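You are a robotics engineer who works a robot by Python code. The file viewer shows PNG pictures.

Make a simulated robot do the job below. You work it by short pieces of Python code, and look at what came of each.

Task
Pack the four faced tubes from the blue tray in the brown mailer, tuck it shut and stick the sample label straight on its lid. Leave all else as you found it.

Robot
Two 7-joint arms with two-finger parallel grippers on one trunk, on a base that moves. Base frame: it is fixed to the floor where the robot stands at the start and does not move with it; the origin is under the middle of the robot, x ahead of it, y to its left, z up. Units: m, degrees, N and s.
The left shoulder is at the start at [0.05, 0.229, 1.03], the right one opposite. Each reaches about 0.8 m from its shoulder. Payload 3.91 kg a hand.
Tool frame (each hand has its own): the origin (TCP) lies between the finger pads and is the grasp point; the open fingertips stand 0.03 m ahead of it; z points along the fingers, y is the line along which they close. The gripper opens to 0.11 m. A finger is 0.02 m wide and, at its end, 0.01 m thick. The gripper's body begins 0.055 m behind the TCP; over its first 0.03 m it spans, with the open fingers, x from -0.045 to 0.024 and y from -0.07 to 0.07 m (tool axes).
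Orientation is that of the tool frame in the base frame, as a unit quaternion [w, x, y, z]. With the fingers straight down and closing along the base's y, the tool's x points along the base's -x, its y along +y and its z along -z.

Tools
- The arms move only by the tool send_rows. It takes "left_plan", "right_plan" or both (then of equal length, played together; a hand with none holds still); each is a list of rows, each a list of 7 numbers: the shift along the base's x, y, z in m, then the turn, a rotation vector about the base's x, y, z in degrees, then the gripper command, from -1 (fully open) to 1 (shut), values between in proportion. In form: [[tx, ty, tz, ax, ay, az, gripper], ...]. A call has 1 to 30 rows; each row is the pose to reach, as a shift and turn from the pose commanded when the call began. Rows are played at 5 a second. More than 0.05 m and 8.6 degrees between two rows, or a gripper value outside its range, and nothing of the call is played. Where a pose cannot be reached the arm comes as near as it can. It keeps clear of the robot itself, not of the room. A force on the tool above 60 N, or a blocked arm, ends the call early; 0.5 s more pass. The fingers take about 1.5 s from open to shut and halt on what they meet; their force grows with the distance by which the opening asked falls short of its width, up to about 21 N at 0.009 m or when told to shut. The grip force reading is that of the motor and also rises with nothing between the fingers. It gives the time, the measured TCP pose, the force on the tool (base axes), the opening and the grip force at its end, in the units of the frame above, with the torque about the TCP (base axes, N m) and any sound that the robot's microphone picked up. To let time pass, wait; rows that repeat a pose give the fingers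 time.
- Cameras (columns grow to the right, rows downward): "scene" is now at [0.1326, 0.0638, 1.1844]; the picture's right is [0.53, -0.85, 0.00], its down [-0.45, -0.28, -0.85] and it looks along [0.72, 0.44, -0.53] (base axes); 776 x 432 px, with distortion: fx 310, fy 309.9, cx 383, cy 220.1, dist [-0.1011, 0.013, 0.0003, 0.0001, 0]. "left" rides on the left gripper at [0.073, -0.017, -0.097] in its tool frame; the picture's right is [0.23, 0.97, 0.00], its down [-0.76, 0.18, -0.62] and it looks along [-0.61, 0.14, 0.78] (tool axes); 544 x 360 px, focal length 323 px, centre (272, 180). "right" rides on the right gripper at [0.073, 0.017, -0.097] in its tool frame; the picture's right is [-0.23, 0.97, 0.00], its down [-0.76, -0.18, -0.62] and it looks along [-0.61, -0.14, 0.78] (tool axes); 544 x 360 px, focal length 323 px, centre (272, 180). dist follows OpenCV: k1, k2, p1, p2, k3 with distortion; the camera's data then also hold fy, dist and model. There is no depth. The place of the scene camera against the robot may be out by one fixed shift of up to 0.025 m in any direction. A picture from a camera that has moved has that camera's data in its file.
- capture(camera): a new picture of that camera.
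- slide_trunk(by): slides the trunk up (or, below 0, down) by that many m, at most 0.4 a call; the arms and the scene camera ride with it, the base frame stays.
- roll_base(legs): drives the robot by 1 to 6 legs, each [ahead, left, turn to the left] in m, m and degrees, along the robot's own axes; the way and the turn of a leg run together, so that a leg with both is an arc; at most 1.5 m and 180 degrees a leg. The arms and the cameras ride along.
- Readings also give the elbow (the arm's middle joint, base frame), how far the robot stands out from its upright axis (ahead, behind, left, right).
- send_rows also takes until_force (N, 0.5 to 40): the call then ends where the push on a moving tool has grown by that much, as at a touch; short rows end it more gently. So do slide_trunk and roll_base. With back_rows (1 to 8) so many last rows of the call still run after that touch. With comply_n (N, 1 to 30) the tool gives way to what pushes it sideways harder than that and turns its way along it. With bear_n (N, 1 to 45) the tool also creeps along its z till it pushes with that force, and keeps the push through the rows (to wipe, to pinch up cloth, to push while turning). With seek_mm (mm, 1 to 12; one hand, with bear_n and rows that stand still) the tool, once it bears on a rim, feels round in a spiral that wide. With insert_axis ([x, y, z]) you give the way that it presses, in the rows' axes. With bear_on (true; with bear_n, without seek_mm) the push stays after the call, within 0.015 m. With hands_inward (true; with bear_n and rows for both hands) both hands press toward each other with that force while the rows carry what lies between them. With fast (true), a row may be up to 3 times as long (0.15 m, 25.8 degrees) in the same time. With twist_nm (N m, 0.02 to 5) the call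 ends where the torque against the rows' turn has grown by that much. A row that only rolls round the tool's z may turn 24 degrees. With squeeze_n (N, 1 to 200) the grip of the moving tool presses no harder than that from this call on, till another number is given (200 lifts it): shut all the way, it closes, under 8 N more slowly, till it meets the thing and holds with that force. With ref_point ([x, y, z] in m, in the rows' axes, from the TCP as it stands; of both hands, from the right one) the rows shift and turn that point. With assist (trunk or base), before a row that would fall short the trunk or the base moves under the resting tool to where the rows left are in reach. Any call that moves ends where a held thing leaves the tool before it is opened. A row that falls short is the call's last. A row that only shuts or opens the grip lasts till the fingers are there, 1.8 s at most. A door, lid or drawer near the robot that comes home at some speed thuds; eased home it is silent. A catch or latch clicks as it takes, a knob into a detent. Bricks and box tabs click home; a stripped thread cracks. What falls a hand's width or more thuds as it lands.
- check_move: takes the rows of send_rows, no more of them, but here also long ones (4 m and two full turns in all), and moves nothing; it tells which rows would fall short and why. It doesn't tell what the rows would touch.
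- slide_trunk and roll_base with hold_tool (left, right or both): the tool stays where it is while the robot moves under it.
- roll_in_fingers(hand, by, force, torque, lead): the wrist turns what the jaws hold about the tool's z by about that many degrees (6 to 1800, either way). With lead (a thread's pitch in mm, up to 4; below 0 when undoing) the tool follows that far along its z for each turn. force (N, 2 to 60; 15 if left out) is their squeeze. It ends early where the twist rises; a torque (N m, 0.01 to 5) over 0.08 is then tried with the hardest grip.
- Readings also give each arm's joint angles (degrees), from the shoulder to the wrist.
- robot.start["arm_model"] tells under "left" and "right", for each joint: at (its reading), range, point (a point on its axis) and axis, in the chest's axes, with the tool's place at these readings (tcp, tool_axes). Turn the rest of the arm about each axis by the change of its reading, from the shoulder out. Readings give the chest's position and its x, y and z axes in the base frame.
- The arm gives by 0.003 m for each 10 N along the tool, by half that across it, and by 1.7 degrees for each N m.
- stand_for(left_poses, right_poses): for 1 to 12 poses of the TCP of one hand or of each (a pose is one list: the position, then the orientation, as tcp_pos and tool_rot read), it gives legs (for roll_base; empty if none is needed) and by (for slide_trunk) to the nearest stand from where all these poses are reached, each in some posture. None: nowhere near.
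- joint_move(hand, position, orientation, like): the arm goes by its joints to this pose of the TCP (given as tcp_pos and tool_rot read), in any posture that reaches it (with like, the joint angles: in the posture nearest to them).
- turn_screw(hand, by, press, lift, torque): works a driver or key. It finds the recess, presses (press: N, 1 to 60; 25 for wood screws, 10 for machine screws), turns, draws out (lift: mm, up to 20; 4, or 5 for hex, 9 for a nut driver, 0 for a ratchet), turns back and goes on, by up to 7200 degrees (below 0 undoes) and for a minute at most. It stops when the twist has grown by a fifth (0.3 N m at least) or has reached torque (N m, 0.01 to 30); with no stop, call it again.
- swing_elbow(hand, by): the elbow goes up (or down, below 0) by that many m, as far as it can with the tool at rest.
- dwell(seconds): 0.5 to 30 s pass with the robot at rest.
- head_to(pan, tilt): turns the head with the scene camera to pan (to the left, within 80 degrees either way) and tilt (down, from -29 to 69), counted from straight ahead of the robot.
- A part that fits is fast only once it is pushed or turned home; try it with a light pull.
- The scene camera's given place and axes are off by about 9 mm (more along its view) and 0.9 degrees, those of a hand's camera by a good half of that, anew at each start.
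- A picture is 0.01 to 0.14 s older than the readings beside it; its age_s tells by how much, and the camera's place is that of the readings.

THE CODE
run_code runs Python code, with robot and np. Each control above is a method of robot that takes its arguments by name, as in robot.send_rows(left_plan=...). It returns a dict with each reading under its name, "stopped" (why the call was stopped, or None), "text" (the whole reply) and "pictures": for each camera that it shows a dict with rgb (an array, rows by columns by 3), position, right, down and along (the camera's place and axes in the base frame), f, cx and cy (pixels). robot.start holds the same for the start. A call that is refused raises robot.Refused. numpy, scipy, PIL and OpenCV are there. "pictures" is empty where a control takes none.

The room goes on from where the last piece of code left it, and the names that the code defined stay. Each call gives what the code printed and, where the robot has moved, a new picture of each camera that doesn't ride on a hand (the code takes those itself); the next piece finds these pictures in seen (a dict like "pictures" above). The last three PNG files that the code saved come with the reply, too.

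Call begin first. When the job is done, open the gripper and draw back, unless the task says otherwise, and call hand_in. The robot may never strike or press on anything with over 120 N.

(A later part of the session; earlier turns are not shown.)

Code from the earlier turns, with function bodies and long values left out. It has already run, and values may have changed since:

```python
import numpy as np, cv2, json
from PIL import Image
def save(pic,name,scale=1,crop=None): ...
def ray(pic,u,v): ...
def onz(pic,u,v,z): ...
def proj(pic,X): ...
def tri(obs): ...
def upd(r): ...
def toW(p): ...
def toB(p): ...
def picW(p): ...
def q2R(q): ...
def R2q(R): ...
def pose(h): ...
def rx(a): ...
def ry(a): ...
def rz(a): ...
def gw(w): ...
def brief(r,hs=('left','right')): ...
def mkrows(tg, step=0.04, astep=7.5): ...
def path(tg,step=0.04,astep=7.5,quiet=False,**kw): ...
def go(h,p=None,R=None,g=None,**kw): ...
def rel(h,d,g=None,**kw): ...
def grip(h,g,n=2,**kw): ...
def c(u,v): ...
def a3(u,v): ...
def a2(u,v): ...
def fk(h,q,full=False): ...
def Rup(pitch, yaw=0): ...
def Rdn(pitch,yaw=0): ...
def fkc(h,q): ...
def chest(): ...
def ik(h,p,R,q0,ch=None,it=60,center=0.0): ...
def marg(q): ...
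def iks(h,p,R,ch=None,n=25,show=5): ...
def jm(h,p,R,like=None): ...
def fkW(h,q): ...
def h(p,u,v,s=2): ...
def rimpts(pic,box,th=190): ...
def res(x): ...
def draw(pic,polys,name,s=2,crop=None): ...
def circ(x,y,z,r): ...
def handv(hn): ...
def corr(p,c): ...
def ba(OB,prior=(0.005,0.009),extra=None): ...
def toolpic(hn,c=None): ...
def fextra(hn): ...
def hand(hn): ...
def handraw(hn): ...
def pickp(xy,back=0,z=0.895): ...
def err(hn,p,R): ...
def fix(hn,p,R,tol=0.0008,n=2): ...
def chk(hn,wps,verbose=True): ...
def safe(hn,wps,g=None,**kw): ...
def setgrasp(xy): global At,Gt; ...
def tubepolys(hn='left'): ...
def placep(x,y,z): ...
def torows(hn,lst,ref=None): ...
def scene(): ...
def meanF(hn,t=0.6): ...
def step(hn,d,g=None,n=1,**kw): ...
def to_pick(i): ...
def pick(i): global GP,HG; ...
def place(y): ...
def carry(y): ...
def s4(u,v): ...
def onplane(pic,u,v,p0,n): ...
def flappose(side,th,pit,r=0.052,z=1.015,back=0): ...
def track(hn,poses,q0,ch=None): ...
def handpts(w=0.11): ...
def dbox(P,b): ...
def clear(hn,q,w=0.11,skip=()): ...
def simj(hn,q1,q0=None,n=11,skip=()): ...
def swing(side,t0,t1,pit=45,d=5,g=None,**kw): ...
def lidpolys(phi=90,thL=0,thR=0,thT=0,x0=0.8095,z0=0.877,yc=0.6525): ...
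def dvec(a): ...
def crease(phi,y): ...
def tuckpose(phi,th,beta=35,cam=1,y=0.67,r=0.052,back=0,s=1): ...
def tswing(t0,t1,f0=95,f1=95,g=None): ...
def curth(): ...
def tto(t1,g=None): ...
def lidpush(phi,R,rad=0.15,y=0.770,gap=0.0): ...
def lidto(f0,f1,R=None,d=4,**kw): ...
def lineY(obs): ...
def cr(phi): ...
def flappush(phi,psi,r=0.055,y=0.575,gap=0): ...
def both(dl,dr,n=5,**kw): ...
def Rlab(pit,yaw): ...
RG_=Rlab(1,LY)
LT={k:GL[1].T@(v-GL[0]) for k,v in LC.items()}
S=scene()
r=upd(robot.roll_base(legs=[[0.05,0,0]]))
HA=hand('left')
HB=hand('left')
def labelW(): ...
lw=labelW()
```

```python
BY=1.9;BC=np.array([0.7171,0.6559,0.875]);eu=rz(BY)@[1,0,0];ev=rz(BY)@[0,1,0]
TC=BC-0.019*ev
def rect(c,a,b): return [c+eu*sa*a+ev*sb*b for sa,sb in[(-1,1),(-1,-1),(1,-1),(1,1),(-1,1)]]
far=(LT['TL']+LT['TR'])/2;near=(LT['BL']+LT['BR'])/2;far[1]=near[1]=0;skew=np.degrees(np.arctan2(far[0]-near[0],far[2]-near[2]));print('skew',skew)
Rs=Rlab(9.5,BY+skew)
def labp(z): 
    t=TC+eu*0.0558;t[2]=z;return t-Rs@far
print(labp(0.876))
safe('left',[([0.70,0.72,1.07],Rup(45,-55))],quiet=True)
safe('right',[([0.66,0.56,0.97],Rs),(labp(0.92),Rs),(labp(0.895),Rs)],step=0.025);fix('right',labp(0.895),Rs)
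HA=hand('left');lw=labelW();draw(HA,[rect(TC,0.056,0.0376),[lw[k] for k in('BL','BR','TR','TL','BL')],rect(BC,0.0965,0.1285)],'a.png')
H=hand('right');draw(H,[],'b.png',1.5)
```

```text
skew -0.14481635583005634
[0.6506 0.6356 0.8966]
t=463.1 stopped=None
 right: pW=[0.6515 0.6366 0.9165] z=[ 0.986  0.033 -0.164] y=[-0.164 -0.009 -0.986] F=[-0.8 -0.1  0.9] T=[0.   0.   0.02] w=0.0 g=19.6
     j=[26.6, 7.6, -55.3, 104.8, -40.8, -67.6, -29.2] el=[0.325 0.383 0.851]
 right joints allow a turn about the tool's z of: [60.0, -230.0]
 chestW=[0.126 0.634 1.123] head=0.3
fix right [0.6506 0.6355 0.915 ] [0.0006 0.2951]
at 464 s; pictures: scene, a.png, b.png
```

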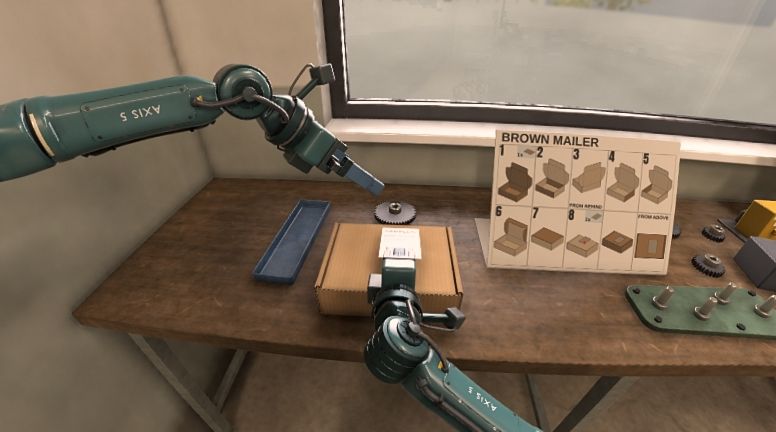

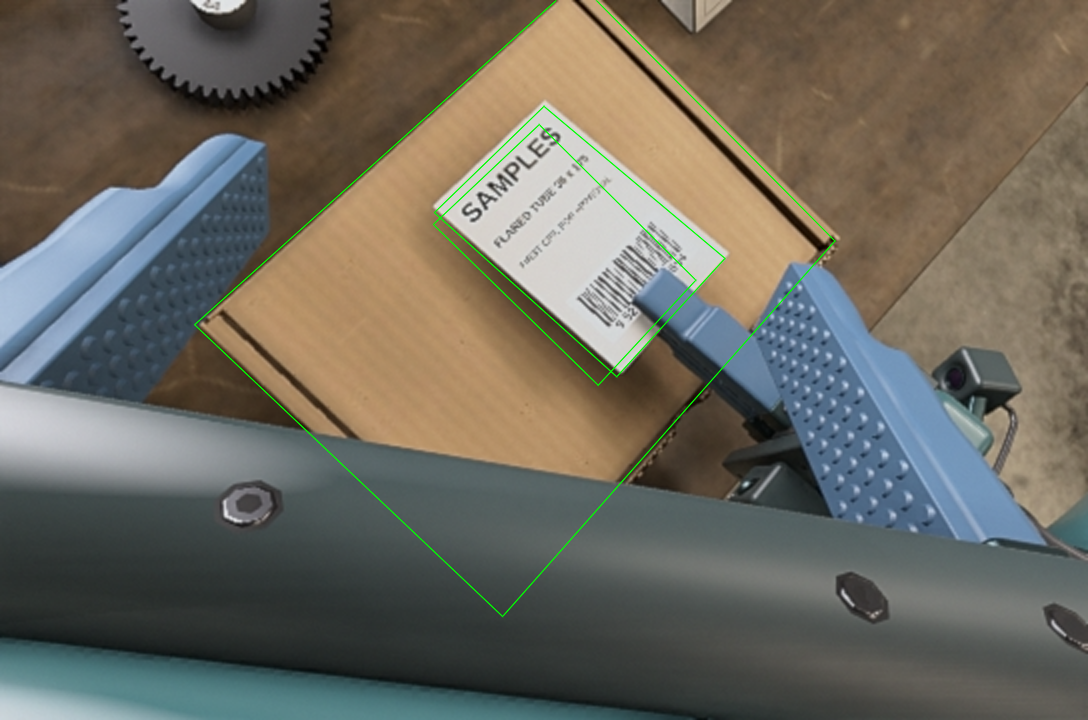

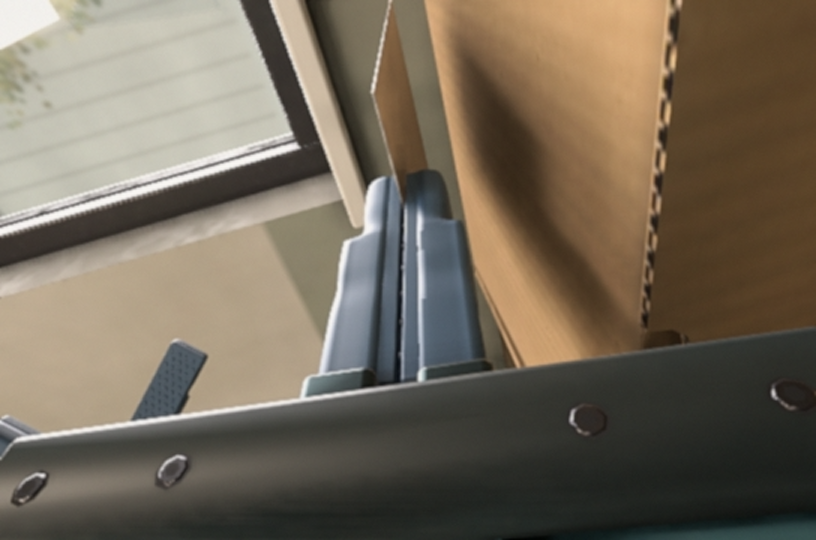

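```python
Rh=Rup(60,-65);ch_=np.array([-0.009,0,0.03])
def pressp(u,v,z,R=None):
    R=Rh if R is None else R
    t=TC+eu*u+ev*v;t[2]=z;return t-R@ch_
print(pressp(0.044,0,0.878))
chk('left',[(pressp(0.044,0,0.94),Rh),(pressp(0.044,0,0.872),Rh)])
go('right',labp(0.879),Rs,step=0.003,until_force=3);fix('right',labp(0.879),Rs,n=1)
safe('left',[(pressp(0.044,0,0.96),Rh),(pressp(0.044,0,0.90),Rh)],g=1,step=0.025);fix('left',pressp(0.044,0,0.90),Rh,n=1)
step('right',labp(0.8765)-pose('right')[0],n=3);meanF('right')
HA=hand('left');lw=labelW();draw(HA,[rect(TC,0.056,0.0376)],'a.png')
H=hand('right');draw(H,[],'b.png',1.5)
```

```text
[0.7587 0.6449 0.9085]
every row is in reach
t=465.3 stopped=None
 right: pW=[0.6499 0.6343 0.9012] z=[ 0.986  0.028 -0.164] y=[-0.164 -0.004 -0.986] F=[1.  0.3 0.5] T=[-0.03  0.02  0.02] w=0.0 g=20.5
     j=[25.2, 8.0, -55.6, 103.4, -42.7, -66.2, -26.8] el=[0.322 0.382 0.848]
 right joints allow a turn about the tool's z of: [60.0, -230.0]
 chestW=[0.126 0.634 1.123] head=0.3
fix right [0.6522 0.6352 0.8997] [0.0016 0.2345]
t=468.2 stopped=None
 left: pW=[0.7583 0.6439 0.9309] z=[ 0.204 -0.455 -0.867] y=[-0.907 -0.42   0.007] F=[ 0.5 -0.6  0.7] T=[ 0.02  0.02 -0.02] w=0.0 g=15.8
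     j=[92.4, 12.1, -101.4, 54.0, -66.8, 56.0, -29.7] el=[0.482 0.911 1.134]
 left joints allow a turn about the tool's z of: [140.0, -220.0]
 chestW=[0.126 0.634 1.123] head=0.3
fix left [0.7582 0.6468 0.9307] [0.0019 0.1413]
meanF [ 0.19 -0.26  0.08] T [-0.   -0.01 -0.03] [0.6487 0.6357 0.898 ]
at 470 s; pictures: scene, a.png, b.png
```

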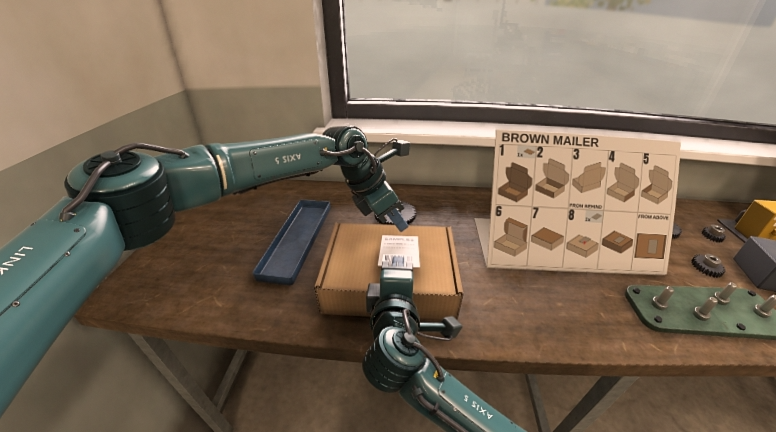

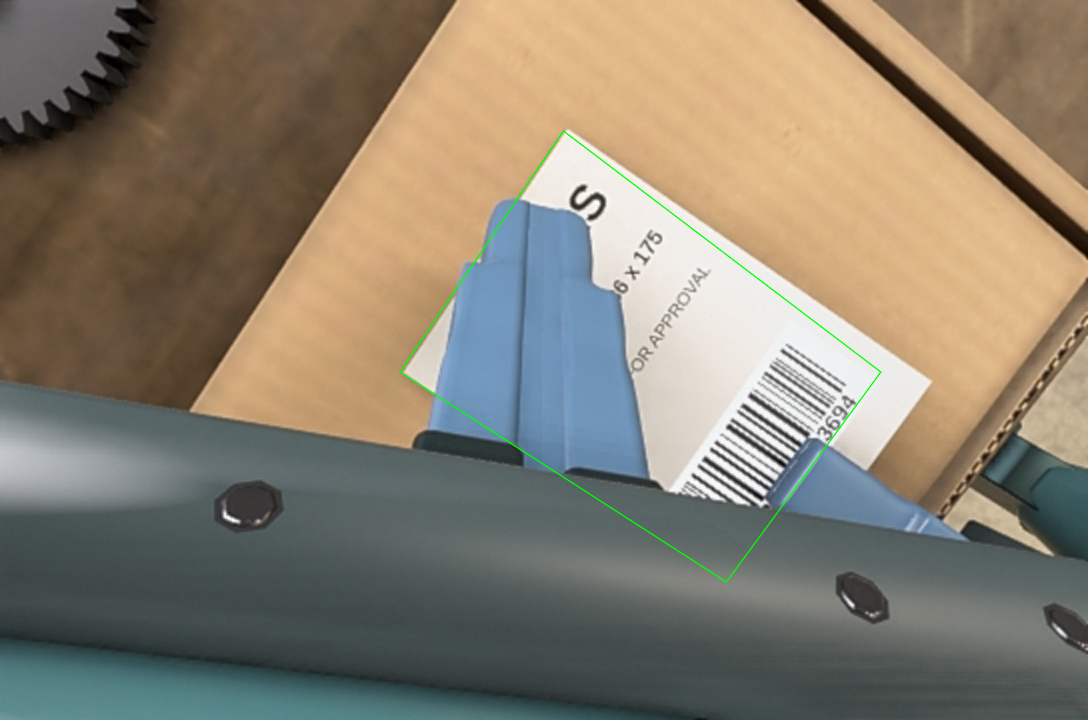

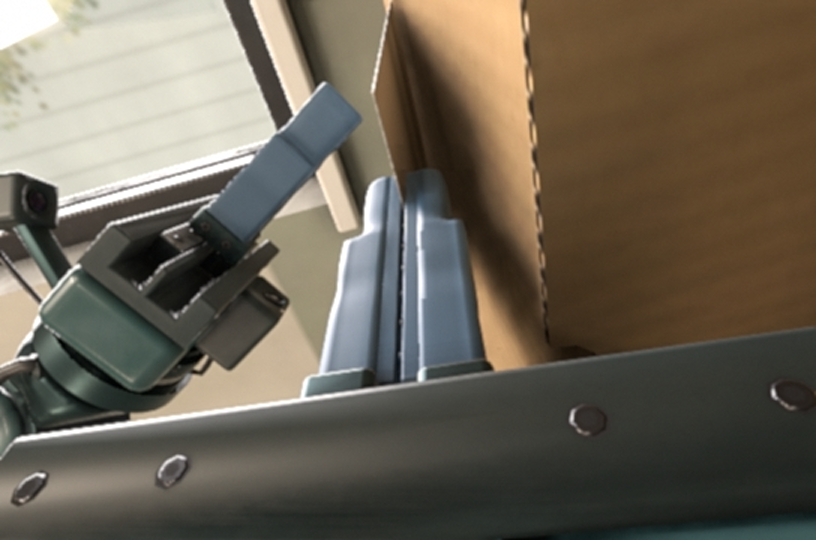

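```python
step('right',[0,0,-0.002],n=3);meanF('right')
r=go('left',pressp(0.045,0,0.871),Rh,step=0.0012,until_force=3);meanF('left');meanF('right')
print('tip z',(pose('left')[0]+pose('left')[1]@ch_))
HA=hand('left');draw(HA,[rect(TC,0.056,0.0376)],'a.png')
H=hand('right');draw(H,[],'b.png',2)
```

```text
meanF [ 0.23 -0.17  0.61] T [ 0.01 -0.11 -0.01] [0.648  0.6365 0.8949]
t=476.4 stopped=stopped in row 22 (left hand): the force on the tool changed by as much as was asked; the commanded pose now lies on the row's line, as far along as the tool got
 left: pW=[0.7596 0.6454 0.9101] z=[ 0.21  -0.454 -0.866] y=[-0.908 -0.42  -0.   ] F=[0.  0.7 0.3] T=[ 0.02 -0.03  0.01] w=0.0 g=15.2
     j=[90.1, 11.7, -101.8, 53.2, -67.8, 53.9, -30.6] el=[0.485 0.91  1.121]
 left joints allow a turn about the tool's z of: [140.0, -220.0]
 stopped in row 22 (left hand): the force on the tool changed by as much as was asked; the commanded pose now lies on the row's line, as far along as the tool got
 chestW=[0.126 0.635 1.123] head=0.3
  !! left off target by 0.0086 m 0.2 deg
meanF [0.35 0.38 1.05] T [ 0.01 -0.03  0.01] [0.7596 0.6454 0.9101]
meanF [-0.39 -0.15  1.06] T [ 0.04 -0.13  0.01] [0.6478 0.6364 0.8955]
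tip z [0.7627 0.6389 0.8796]
at 478 s; pictures: scene, a.png, b.png
```

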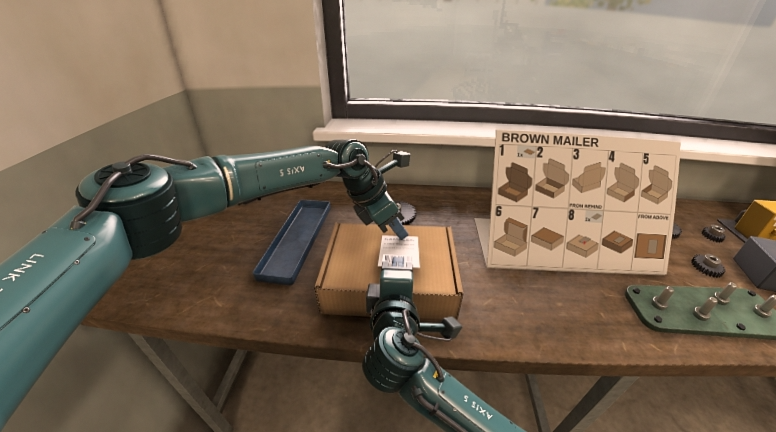

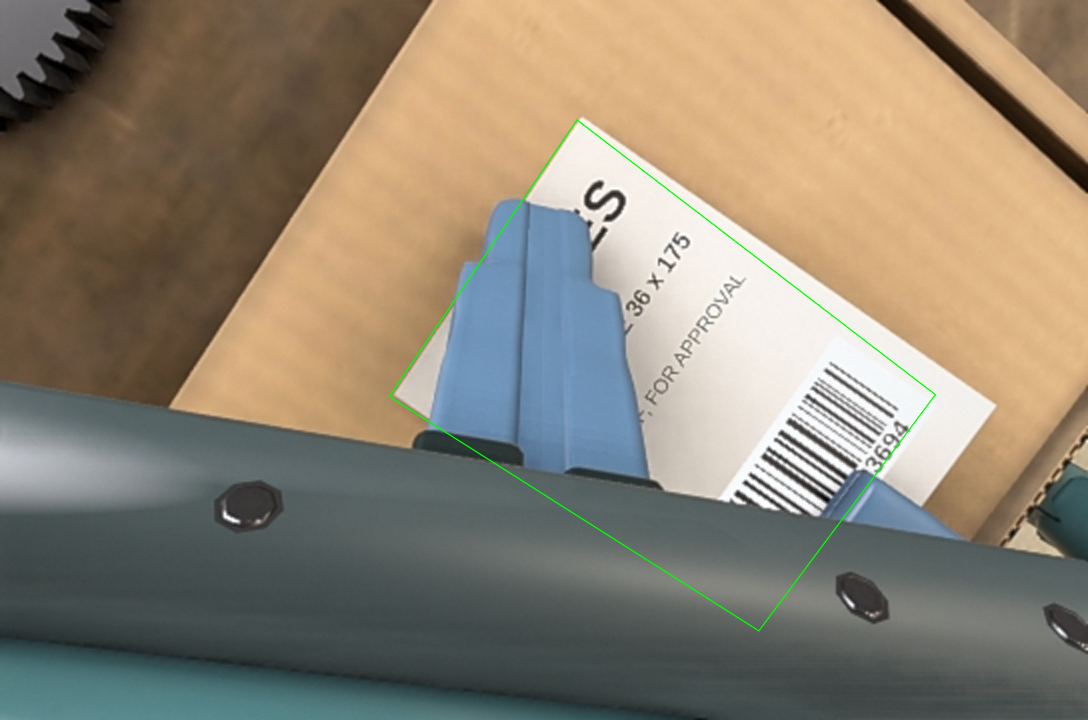

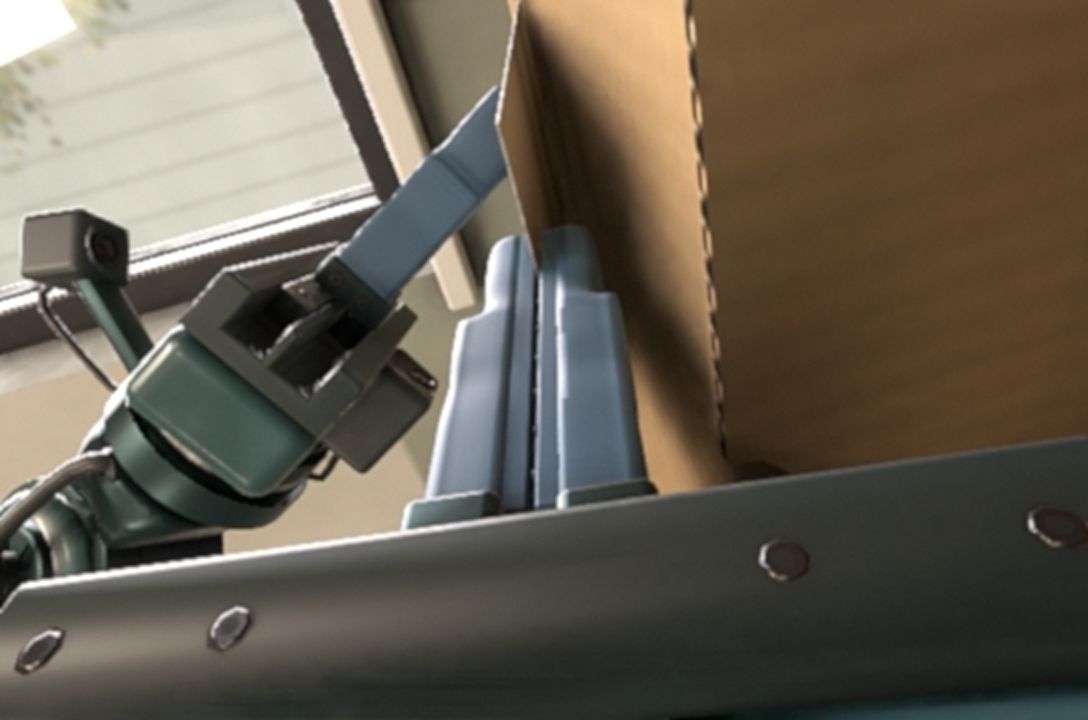

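```python
step('left',[0,0,-0.0008],n=2);meanF('left')
r=step('right',[0,0,0.003],g=gw(0.006),n=3);step('right',[0,0,0],n=2);meanF('left');meanF('right')
H=hand('right');draw(H,[],'a.png',1.5)
zt_=pose('right')[1][:,2]
step('right',-0.012*zt_,n=5);meanF('left');meanF('right')
step('right',-0.02*zt_,n=6);meanF('left');meanF('right')
HA=hand('left');draw(HA,[rect(TC,0.056,0.0376)],'b.png')
H=hand('right');draw(H,[],'c.png',2)
```

```text
meanF [0.28 0.72 2.13] T [-0.03 -0.01 -0.01] [0.7597 0.6453 0.9098]
meanF [0.48 0.03 2.31] T [-0.03  0.01 -0.01] [0.7596 0.6453 0.9098]
meanF [ 0.09 -0.06 -0.09] T [-0.03 -0.01 -0.01] [0.6471 0.6368 0.8987]
meanF [0.01 0.38 2.47] T [0.   0.01 0.01] [0.7596 0.6456 0.9098]
meanF [-0.26 -0.18 -0.54] T [-0.02 -0.   -0.01] [0.6363 0.6363 0.8999]
meanF [0.1  0.21 0.2 ] T [-0.    0.02  0.04] [0.7592 0.645  0.9073]
meanF [ 0.3  -0.26  0.11] T [ 0.    0.01 -0.02] [0.6169 0.6361 0.9035]
at 487 s; pictures: scene, a.png, b.png, c.png
```

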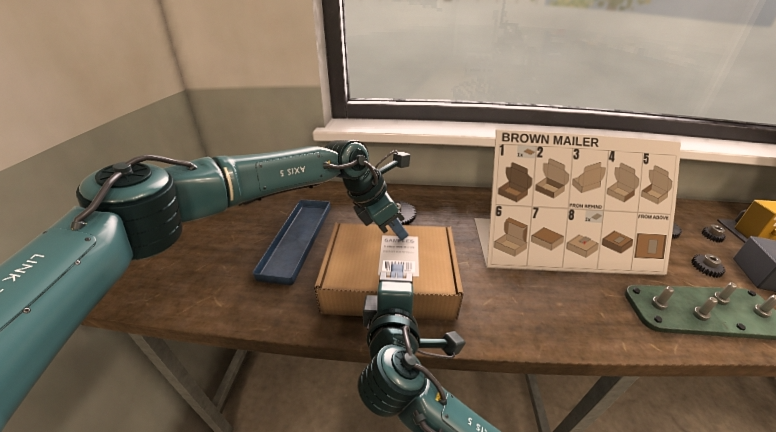

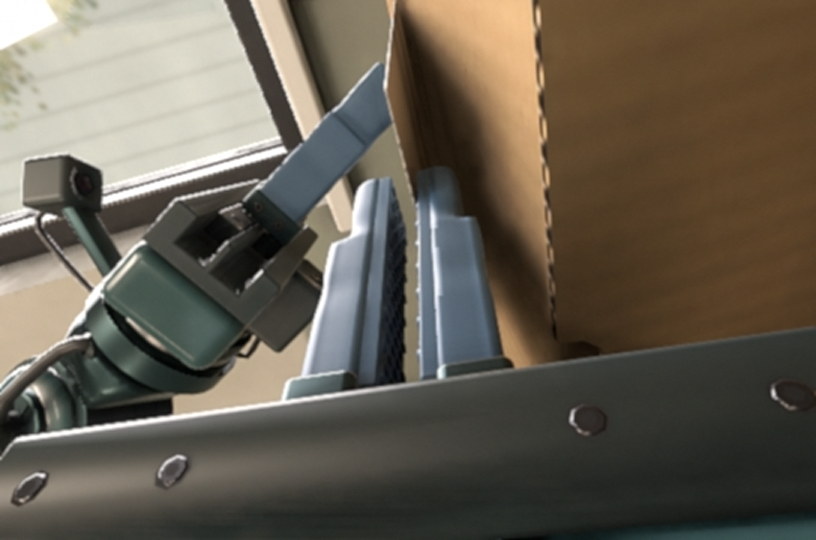

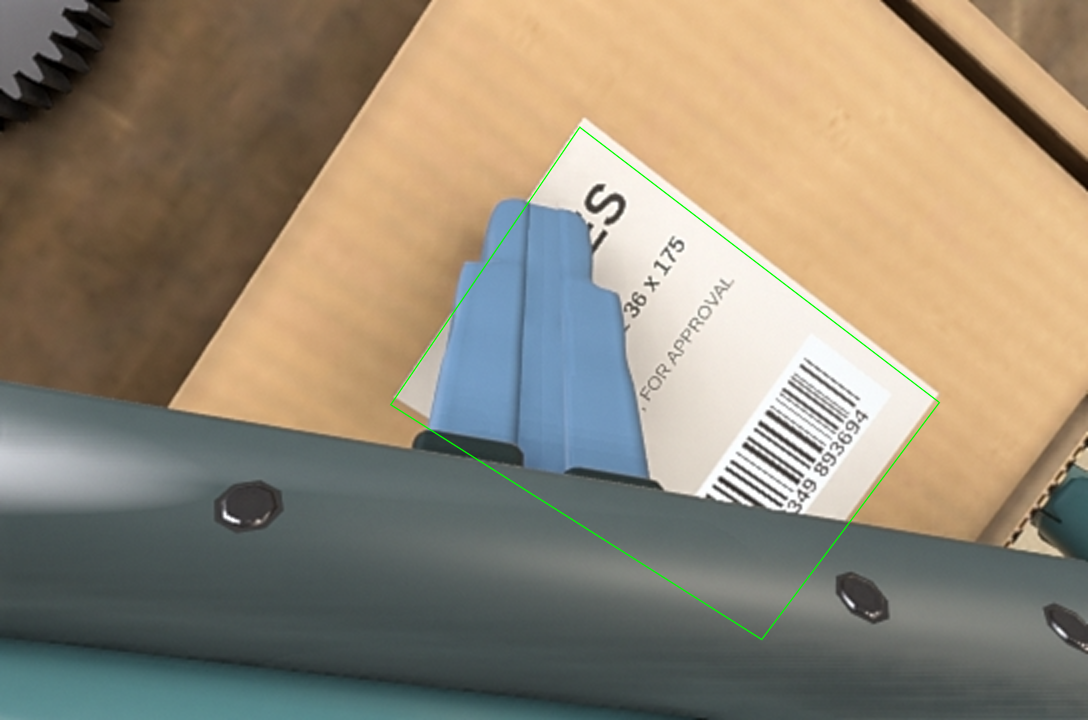

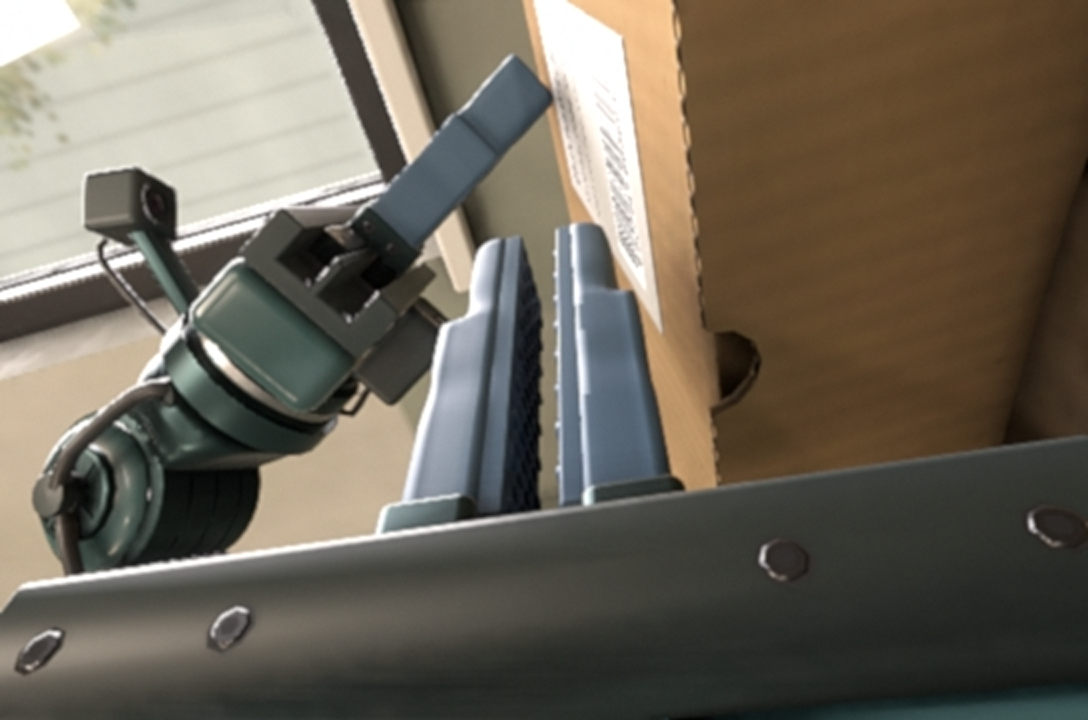

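```python
safe('right',[([0.60,0.60,0.94],Rs),([0.60,0.45,0.99],Rlab(10,5))],step=0.025,quiet=True)
def pressnow(F=8,hold=1.0):
    z0=pose('left')[0][2]
    for k in range(10):
        r=upd(robot.dwell(seconds=0.5));f=toW(r['left_mean force'])[2]
        if f>F-1: break
        step('left',[0,0,-float(np.clip((F-f)*0.00035,0.0004,0.0015))],n=2)
        if z0-pose('left')[0][2]>0.005: print('deep');break
    r=upd(robot.dwell(seconds=hold));print('press',toW(r['left_mean force']).round(1),(pose('left')[0]+pose('left')[1]@ch_),[k for k in r if 'sound' in k])
pressnow()
def pressat(u,v,F=8):
    step('left',[0,0,0.008],n=2)
    go('left',pressp(u,v,0.884),Rh,step=0.02,quiet=True)
    r=path({'left':[(pressp(u,v,0.870),Rh,None)]},step=0.0015,until_force=3,quiet=True) if False else step('left',pressp(u,v,0.870)-pose('left')[0],n=9,until_force=3)
    pressnow(F)
pressat(0,0,10)
HA=hand('left');draw(HA,[rect(TC,0.056,0.0376)],'b.png')
```

```text
press [-0.6  0.3  6.9] [0.7625 0.6371 0.876 ] []
  !! left off target by 0.0032 m 0.4 deg
STOP stopped in row 9 (left hand): the force on the tool changed by as much as was asked; the commanded pose now lies on the row's line, as far along as the tool got
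press [-1.2  1.4  9.7] [0.7187 0.6364 0.8739] []
at 505 s; pictures: scene, b.png
```

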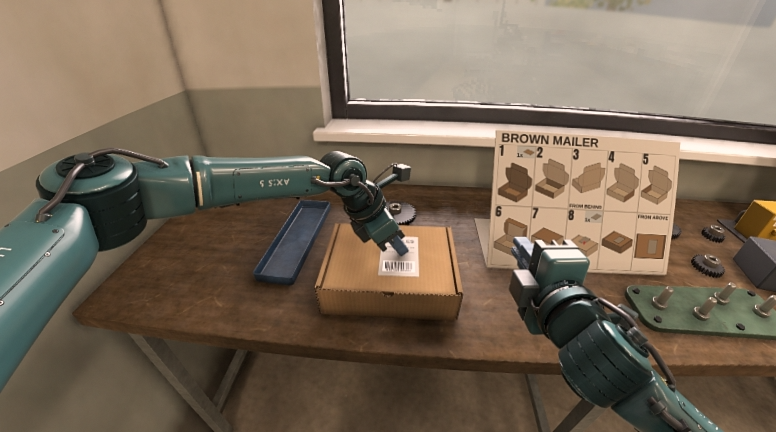

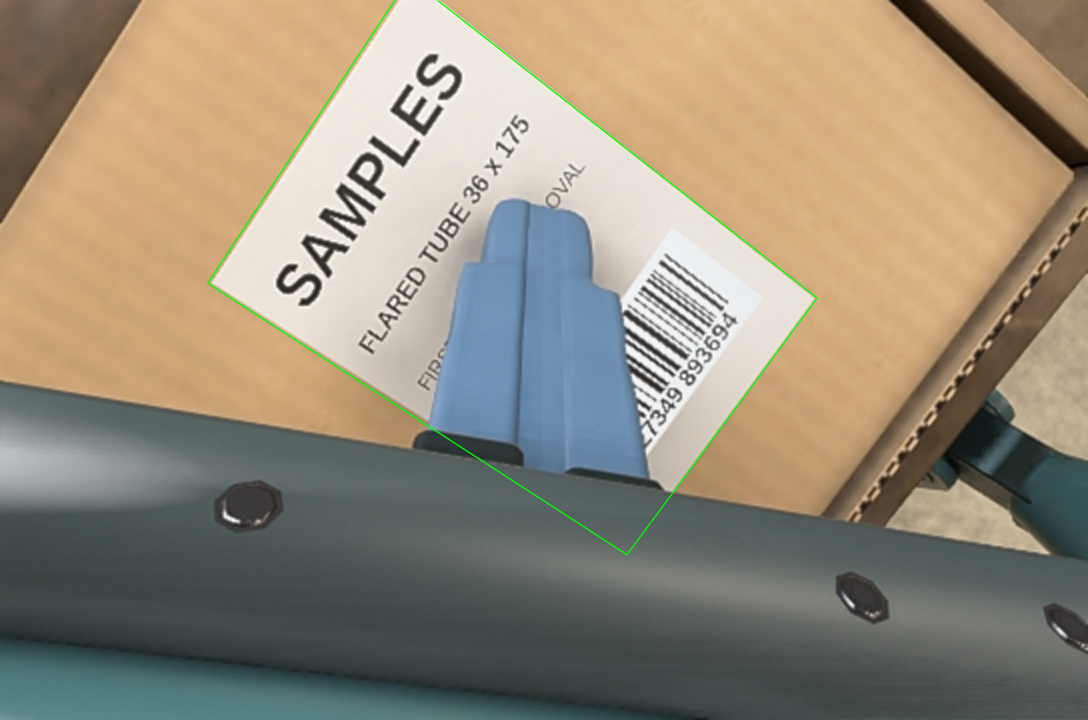

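```python
for u,v in[(-0.042,0),(-0.042,0.025),(-0.042,-0.025),(0,-0.025),(0.042,-0.025),(0.042,0.025),(0,0.025)]:
    pressat(u,v,9)
step('left',[0,0,0.008],n=2);go('left',pressp(0,0,0.885),Rh,quiet=True)
HA=hand('left');draw(HA,[rect(TC,0.056,0.0376)],'a.png')
```

```text
STOP stopped in row 9 (left hand): the force on the tool changed by as much as was asked; the commanded pose now lies on the row's line, as far along as the tool got
press [-0.7  0.9  8.9] [0.6755 0.6342 0.8729] []
STOP stopped in row 9 (left hand): the force on the tool changed by as much as was asked; the commanded pose now lies on the row's line, as far along as the tool got
press [-1.3  1.4  8.3] [0.6753 0.6605 0.8723] []
STOP stopped in row 9 (left hand): the force on the tool changed by as much as was asked; the commanded pose now lies on the row's line, as far along as the tool got
press [-1.1  0.9  8.4] [0.6774 0.6088 0.8735] []
STOP stopped in row 8 (left hand): the force on the tool changed by as much as was asked; the commanded pose now lies on the row's line, as far along as the tool got
press [-0.9  0.8  7.9] [0.7189 0.6118 0.8749] []
STOP stopped in row 9 (left hand): the force on the tool changed by as much as was asked; the commanded pose now lies on the row's line, as far along as the tool got
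press [-0.5  0.4  8. ] [0.7621 0.6131 0.8756] []
STOP stopped in row 9 (left hand): the force on the tool changed by as much as was asked; the commanded pose now lies on the row's line, as far along as the tool got
press [-1.2  1.   8.9] [0.7604 0.6634 0.8747] []
STOP stopped in row 9 (left hand): the force on the tool changed by as much as was asked; the commanded pose now lies on the row's line, as far along as the tool got
press [-1.7  1.5  9. ] [0.7164 0.6605 0.8745] []
at 580 s; pictures: scene, a.png
```

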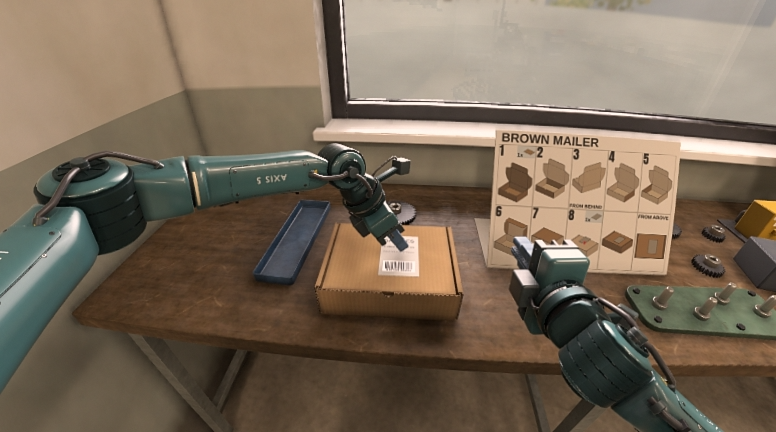

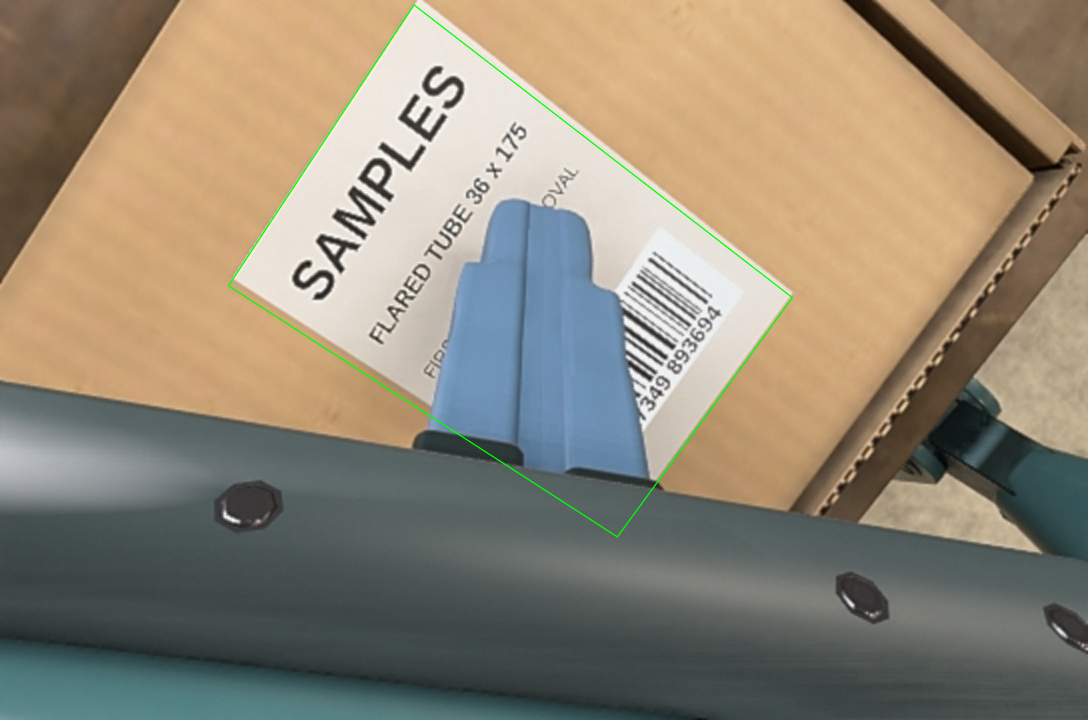

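```python
H0=hand('left');p0=pose('left')[0]
step('left',pressp(0,0,0.870)-pose('left')[0],n=10,until_force=2);pressnow(3,0.5)
for k in range(3):
    step('left',ev*0.0025,n=3);meanF('left')
step('left',[0,0,0.008],n=2);go('left',p0,Rh,quiet=True);fix('left',p0,Rh)
H1_=hand('left')
def ortho(pic,z=0.875,s=4000):
    us=np.arange(0.11,-0.11,-1/s);vs=np.arange(0.14,-0.14,-1/s);U,Vv=np.meshgrid(us,vs,indexing='ij')
    P=BC[None]+U.reshape(-1,1)*eu+Vv.reshape(-1,1)*ev;P[:,2]=z+0.02*U.ravel()
    uv=proj(pic,P).astype(np.float32).reshape(*U.shape,2);return cv2.remap(np.ascontiguousarray(pic['rgb']),uv[...,0],uv[...,1],cv2.INTER_CUBIC)
a,b=ortho(H0),ortho(H1_);Image.fromarray(np.dstack([a[...,2],b[...,2],b[...,2]])).save('a.png')
```

```text
STOP stopped in row 10 (left hand): the force on the tool changed by as much as was asked; the commanded pose now lies on the row's line, as far along as the tool got
press [ 0.5 -0.3  2.7] [0.7201 0.6366 0.8749] []
meanF [-0.   -1.38  2.43] T [-0.06  0.01  0.  ] [0.7155 0.6452 0.9054]
meanF [ 0.39 -1.04  2.6 ] T [-0.03 -0.06 -0.02] [0.7151 0.6479 0.9057]
meanF [-0.05 -1.27  2.86] T [-0.06  0.01  0.  ] [0.7141 0.6503 0.9047]
fix left [0.7156 0.6425 0.9165] [0.002  0.2562]
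at 593 s; pictures: scene, a.png
```

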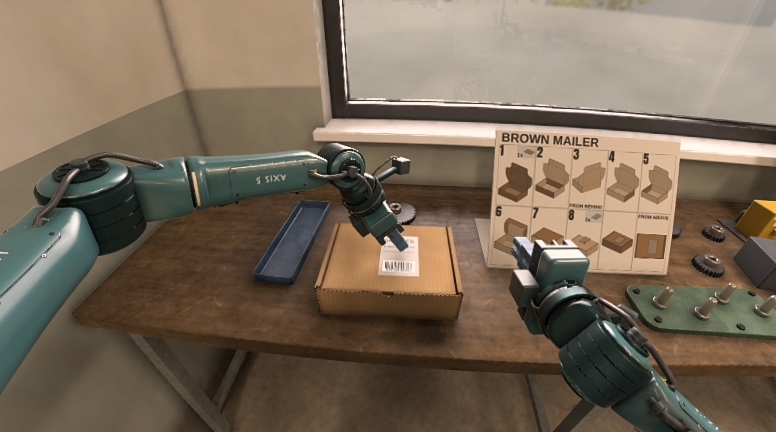

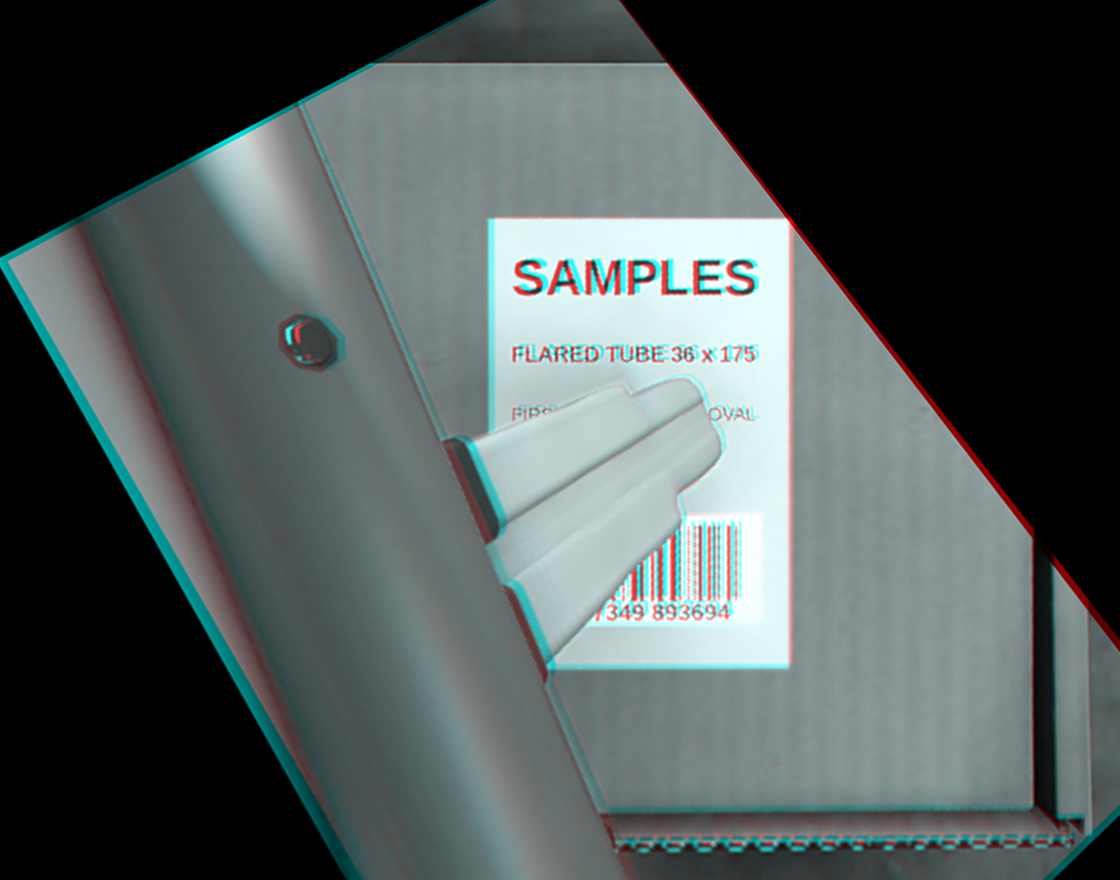

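```python
safe('left',[([0.715,0.66,0.97],Rh),([0.68,0.70,1.09],Rup(42,-25))],g=-1,quiet=True)
HB=hand('left');save(HB,'a.png',2)
safe('left',[([0.60,0.88,1.10],Rup(50,-50))],quiet=True)
safe('right',[([0.62,0.40,1.03],Rlab(10,5))],g=-1,quiet=True)
r=upd(robot.roll_base(legs=[[-0.12,0,0],[0,-0.3,0]]))
r=upd(robot.dwell(seconds=5));brief(r)
robot.head_to(pan=20,tilt=35);S=scene();save(S,'b.png',4,(200,130,520,350))
robot.head_to(pan=-25,tilt=33);S=scene();save(S,'c.png',1.8)
```

```text
t=606.3 stopped=None
 left: pW=[0.4824 0.5805 1.0995] z=[ 0.413 -0.499 -0.762] y=[-0.77  -0.638 -0.   ] F=[-0.1 -0.7  0.1] T=[-0.01  0.01 -0.01] w=0.1099 g=0.0
     j=[116.9, 70.0, -99.3, 110.0, -68.8, 62.0, -10.8] el=[0.169 0.851 1.177]
 right: pW=[0.5008 0.1021 1.0315] z=[ 0.981  0.085 -0.173] y=[-0.172 -0.015 -0.985] F=[-0.2  0.5  0.3] T=[ 0.01 -0.01 -0.01] w=0.1098 g=0.2
     j=[21.4, 53.3, -26.2, 136.3, 2.7, -60.5, -34.5] el=[ 0.145 -0.135  0.948]
 left_mean force: [0.02, -0.01, -0.02]
 right_mean force: [0.02, -0.07, -0.03]
 chestW=[0.009 0.337 1.124] head=0.3
at 609 s; pictures: scene, a.png, b.png, c.png
```

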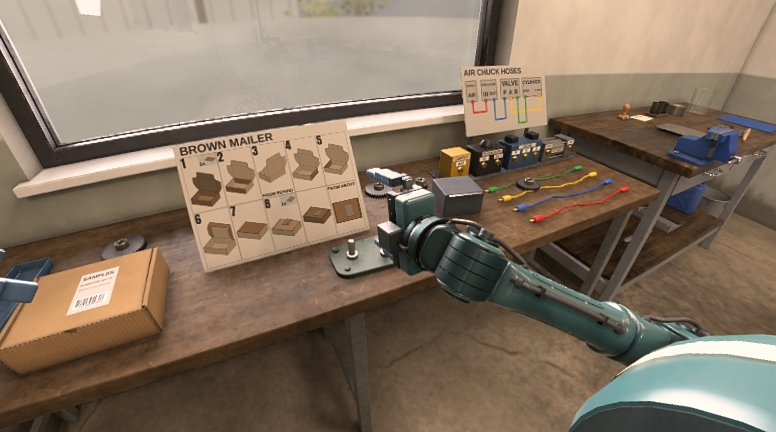

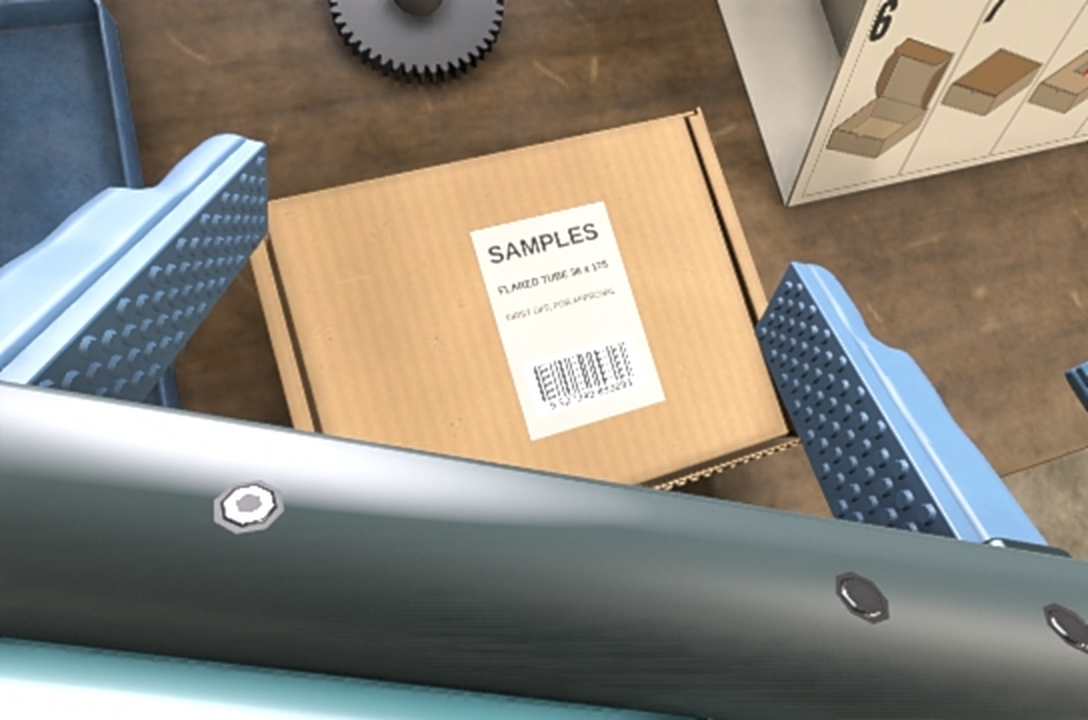

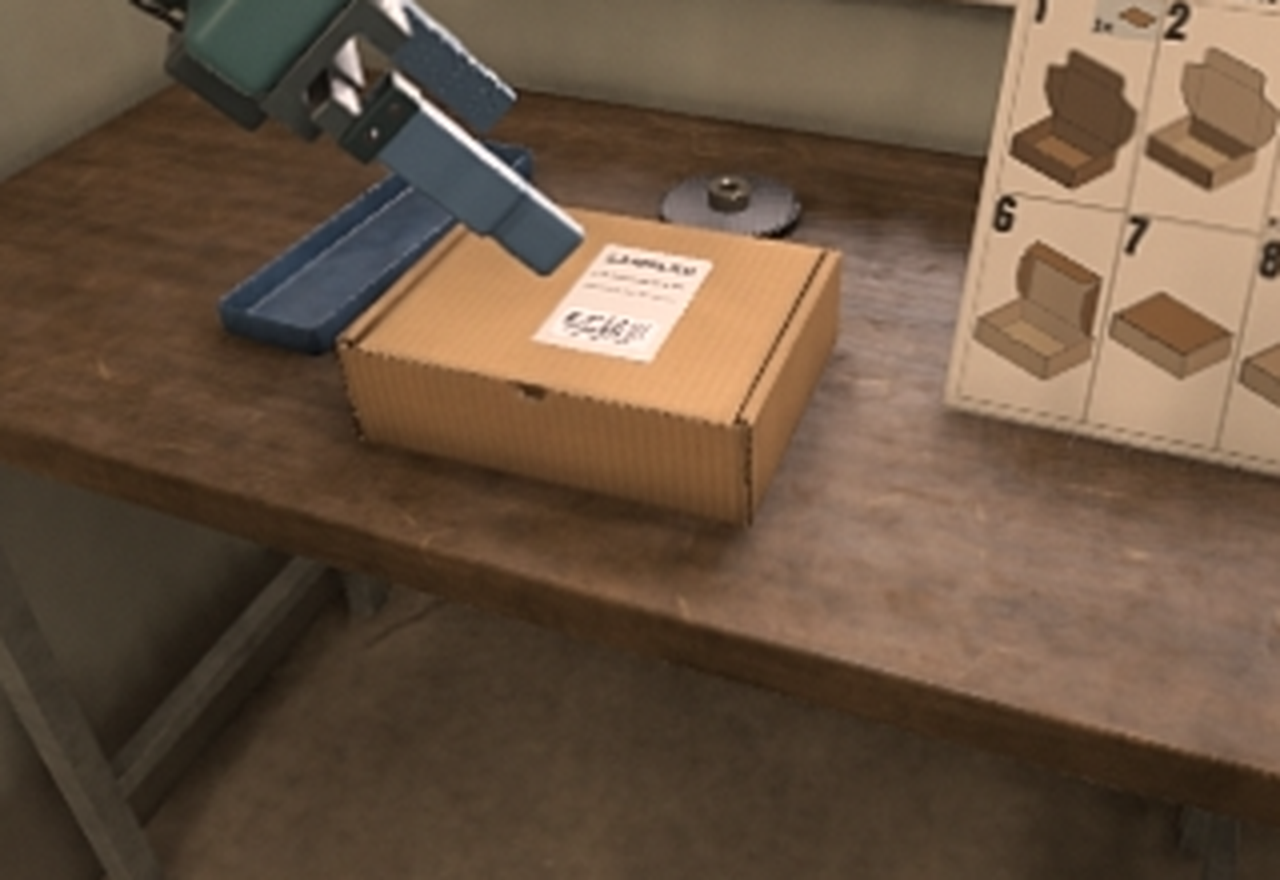

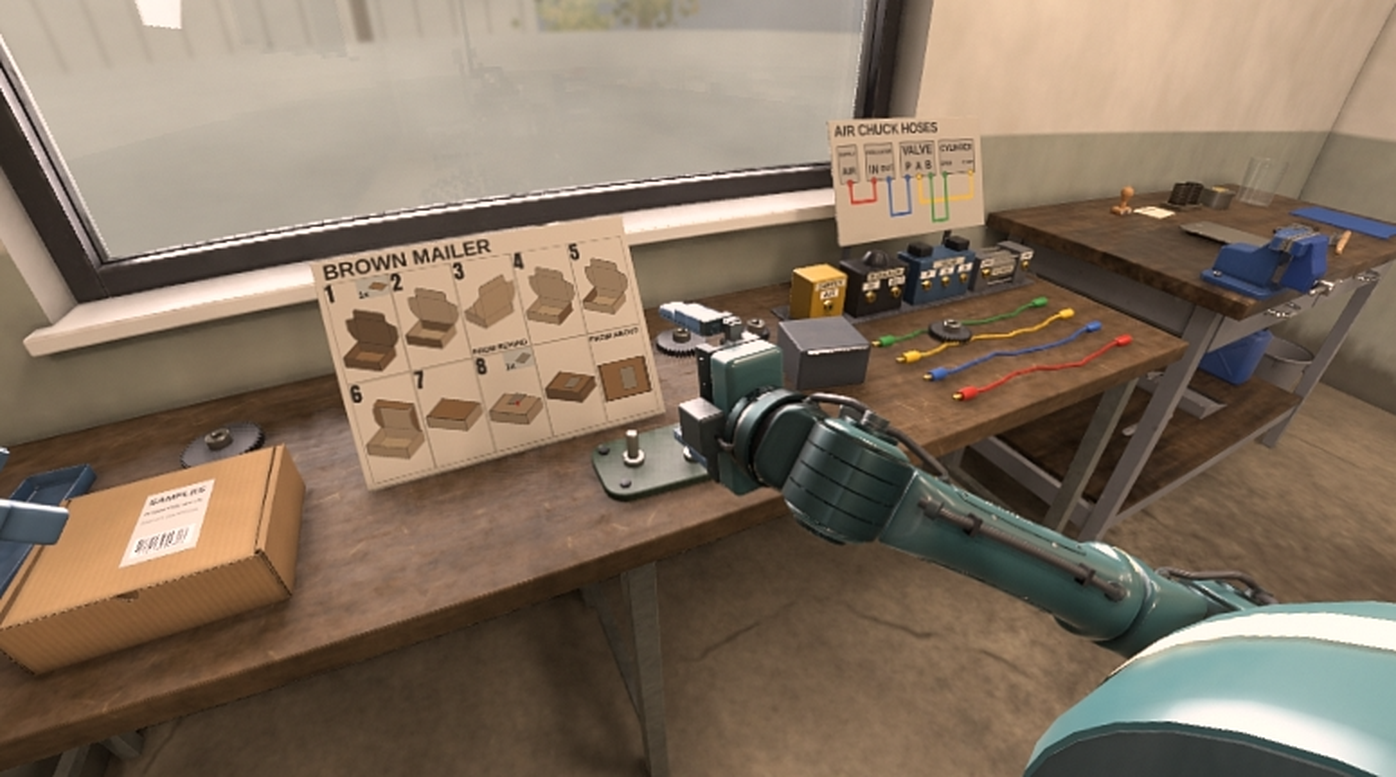

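Request:
hand_in()

```text
Handed in.
```

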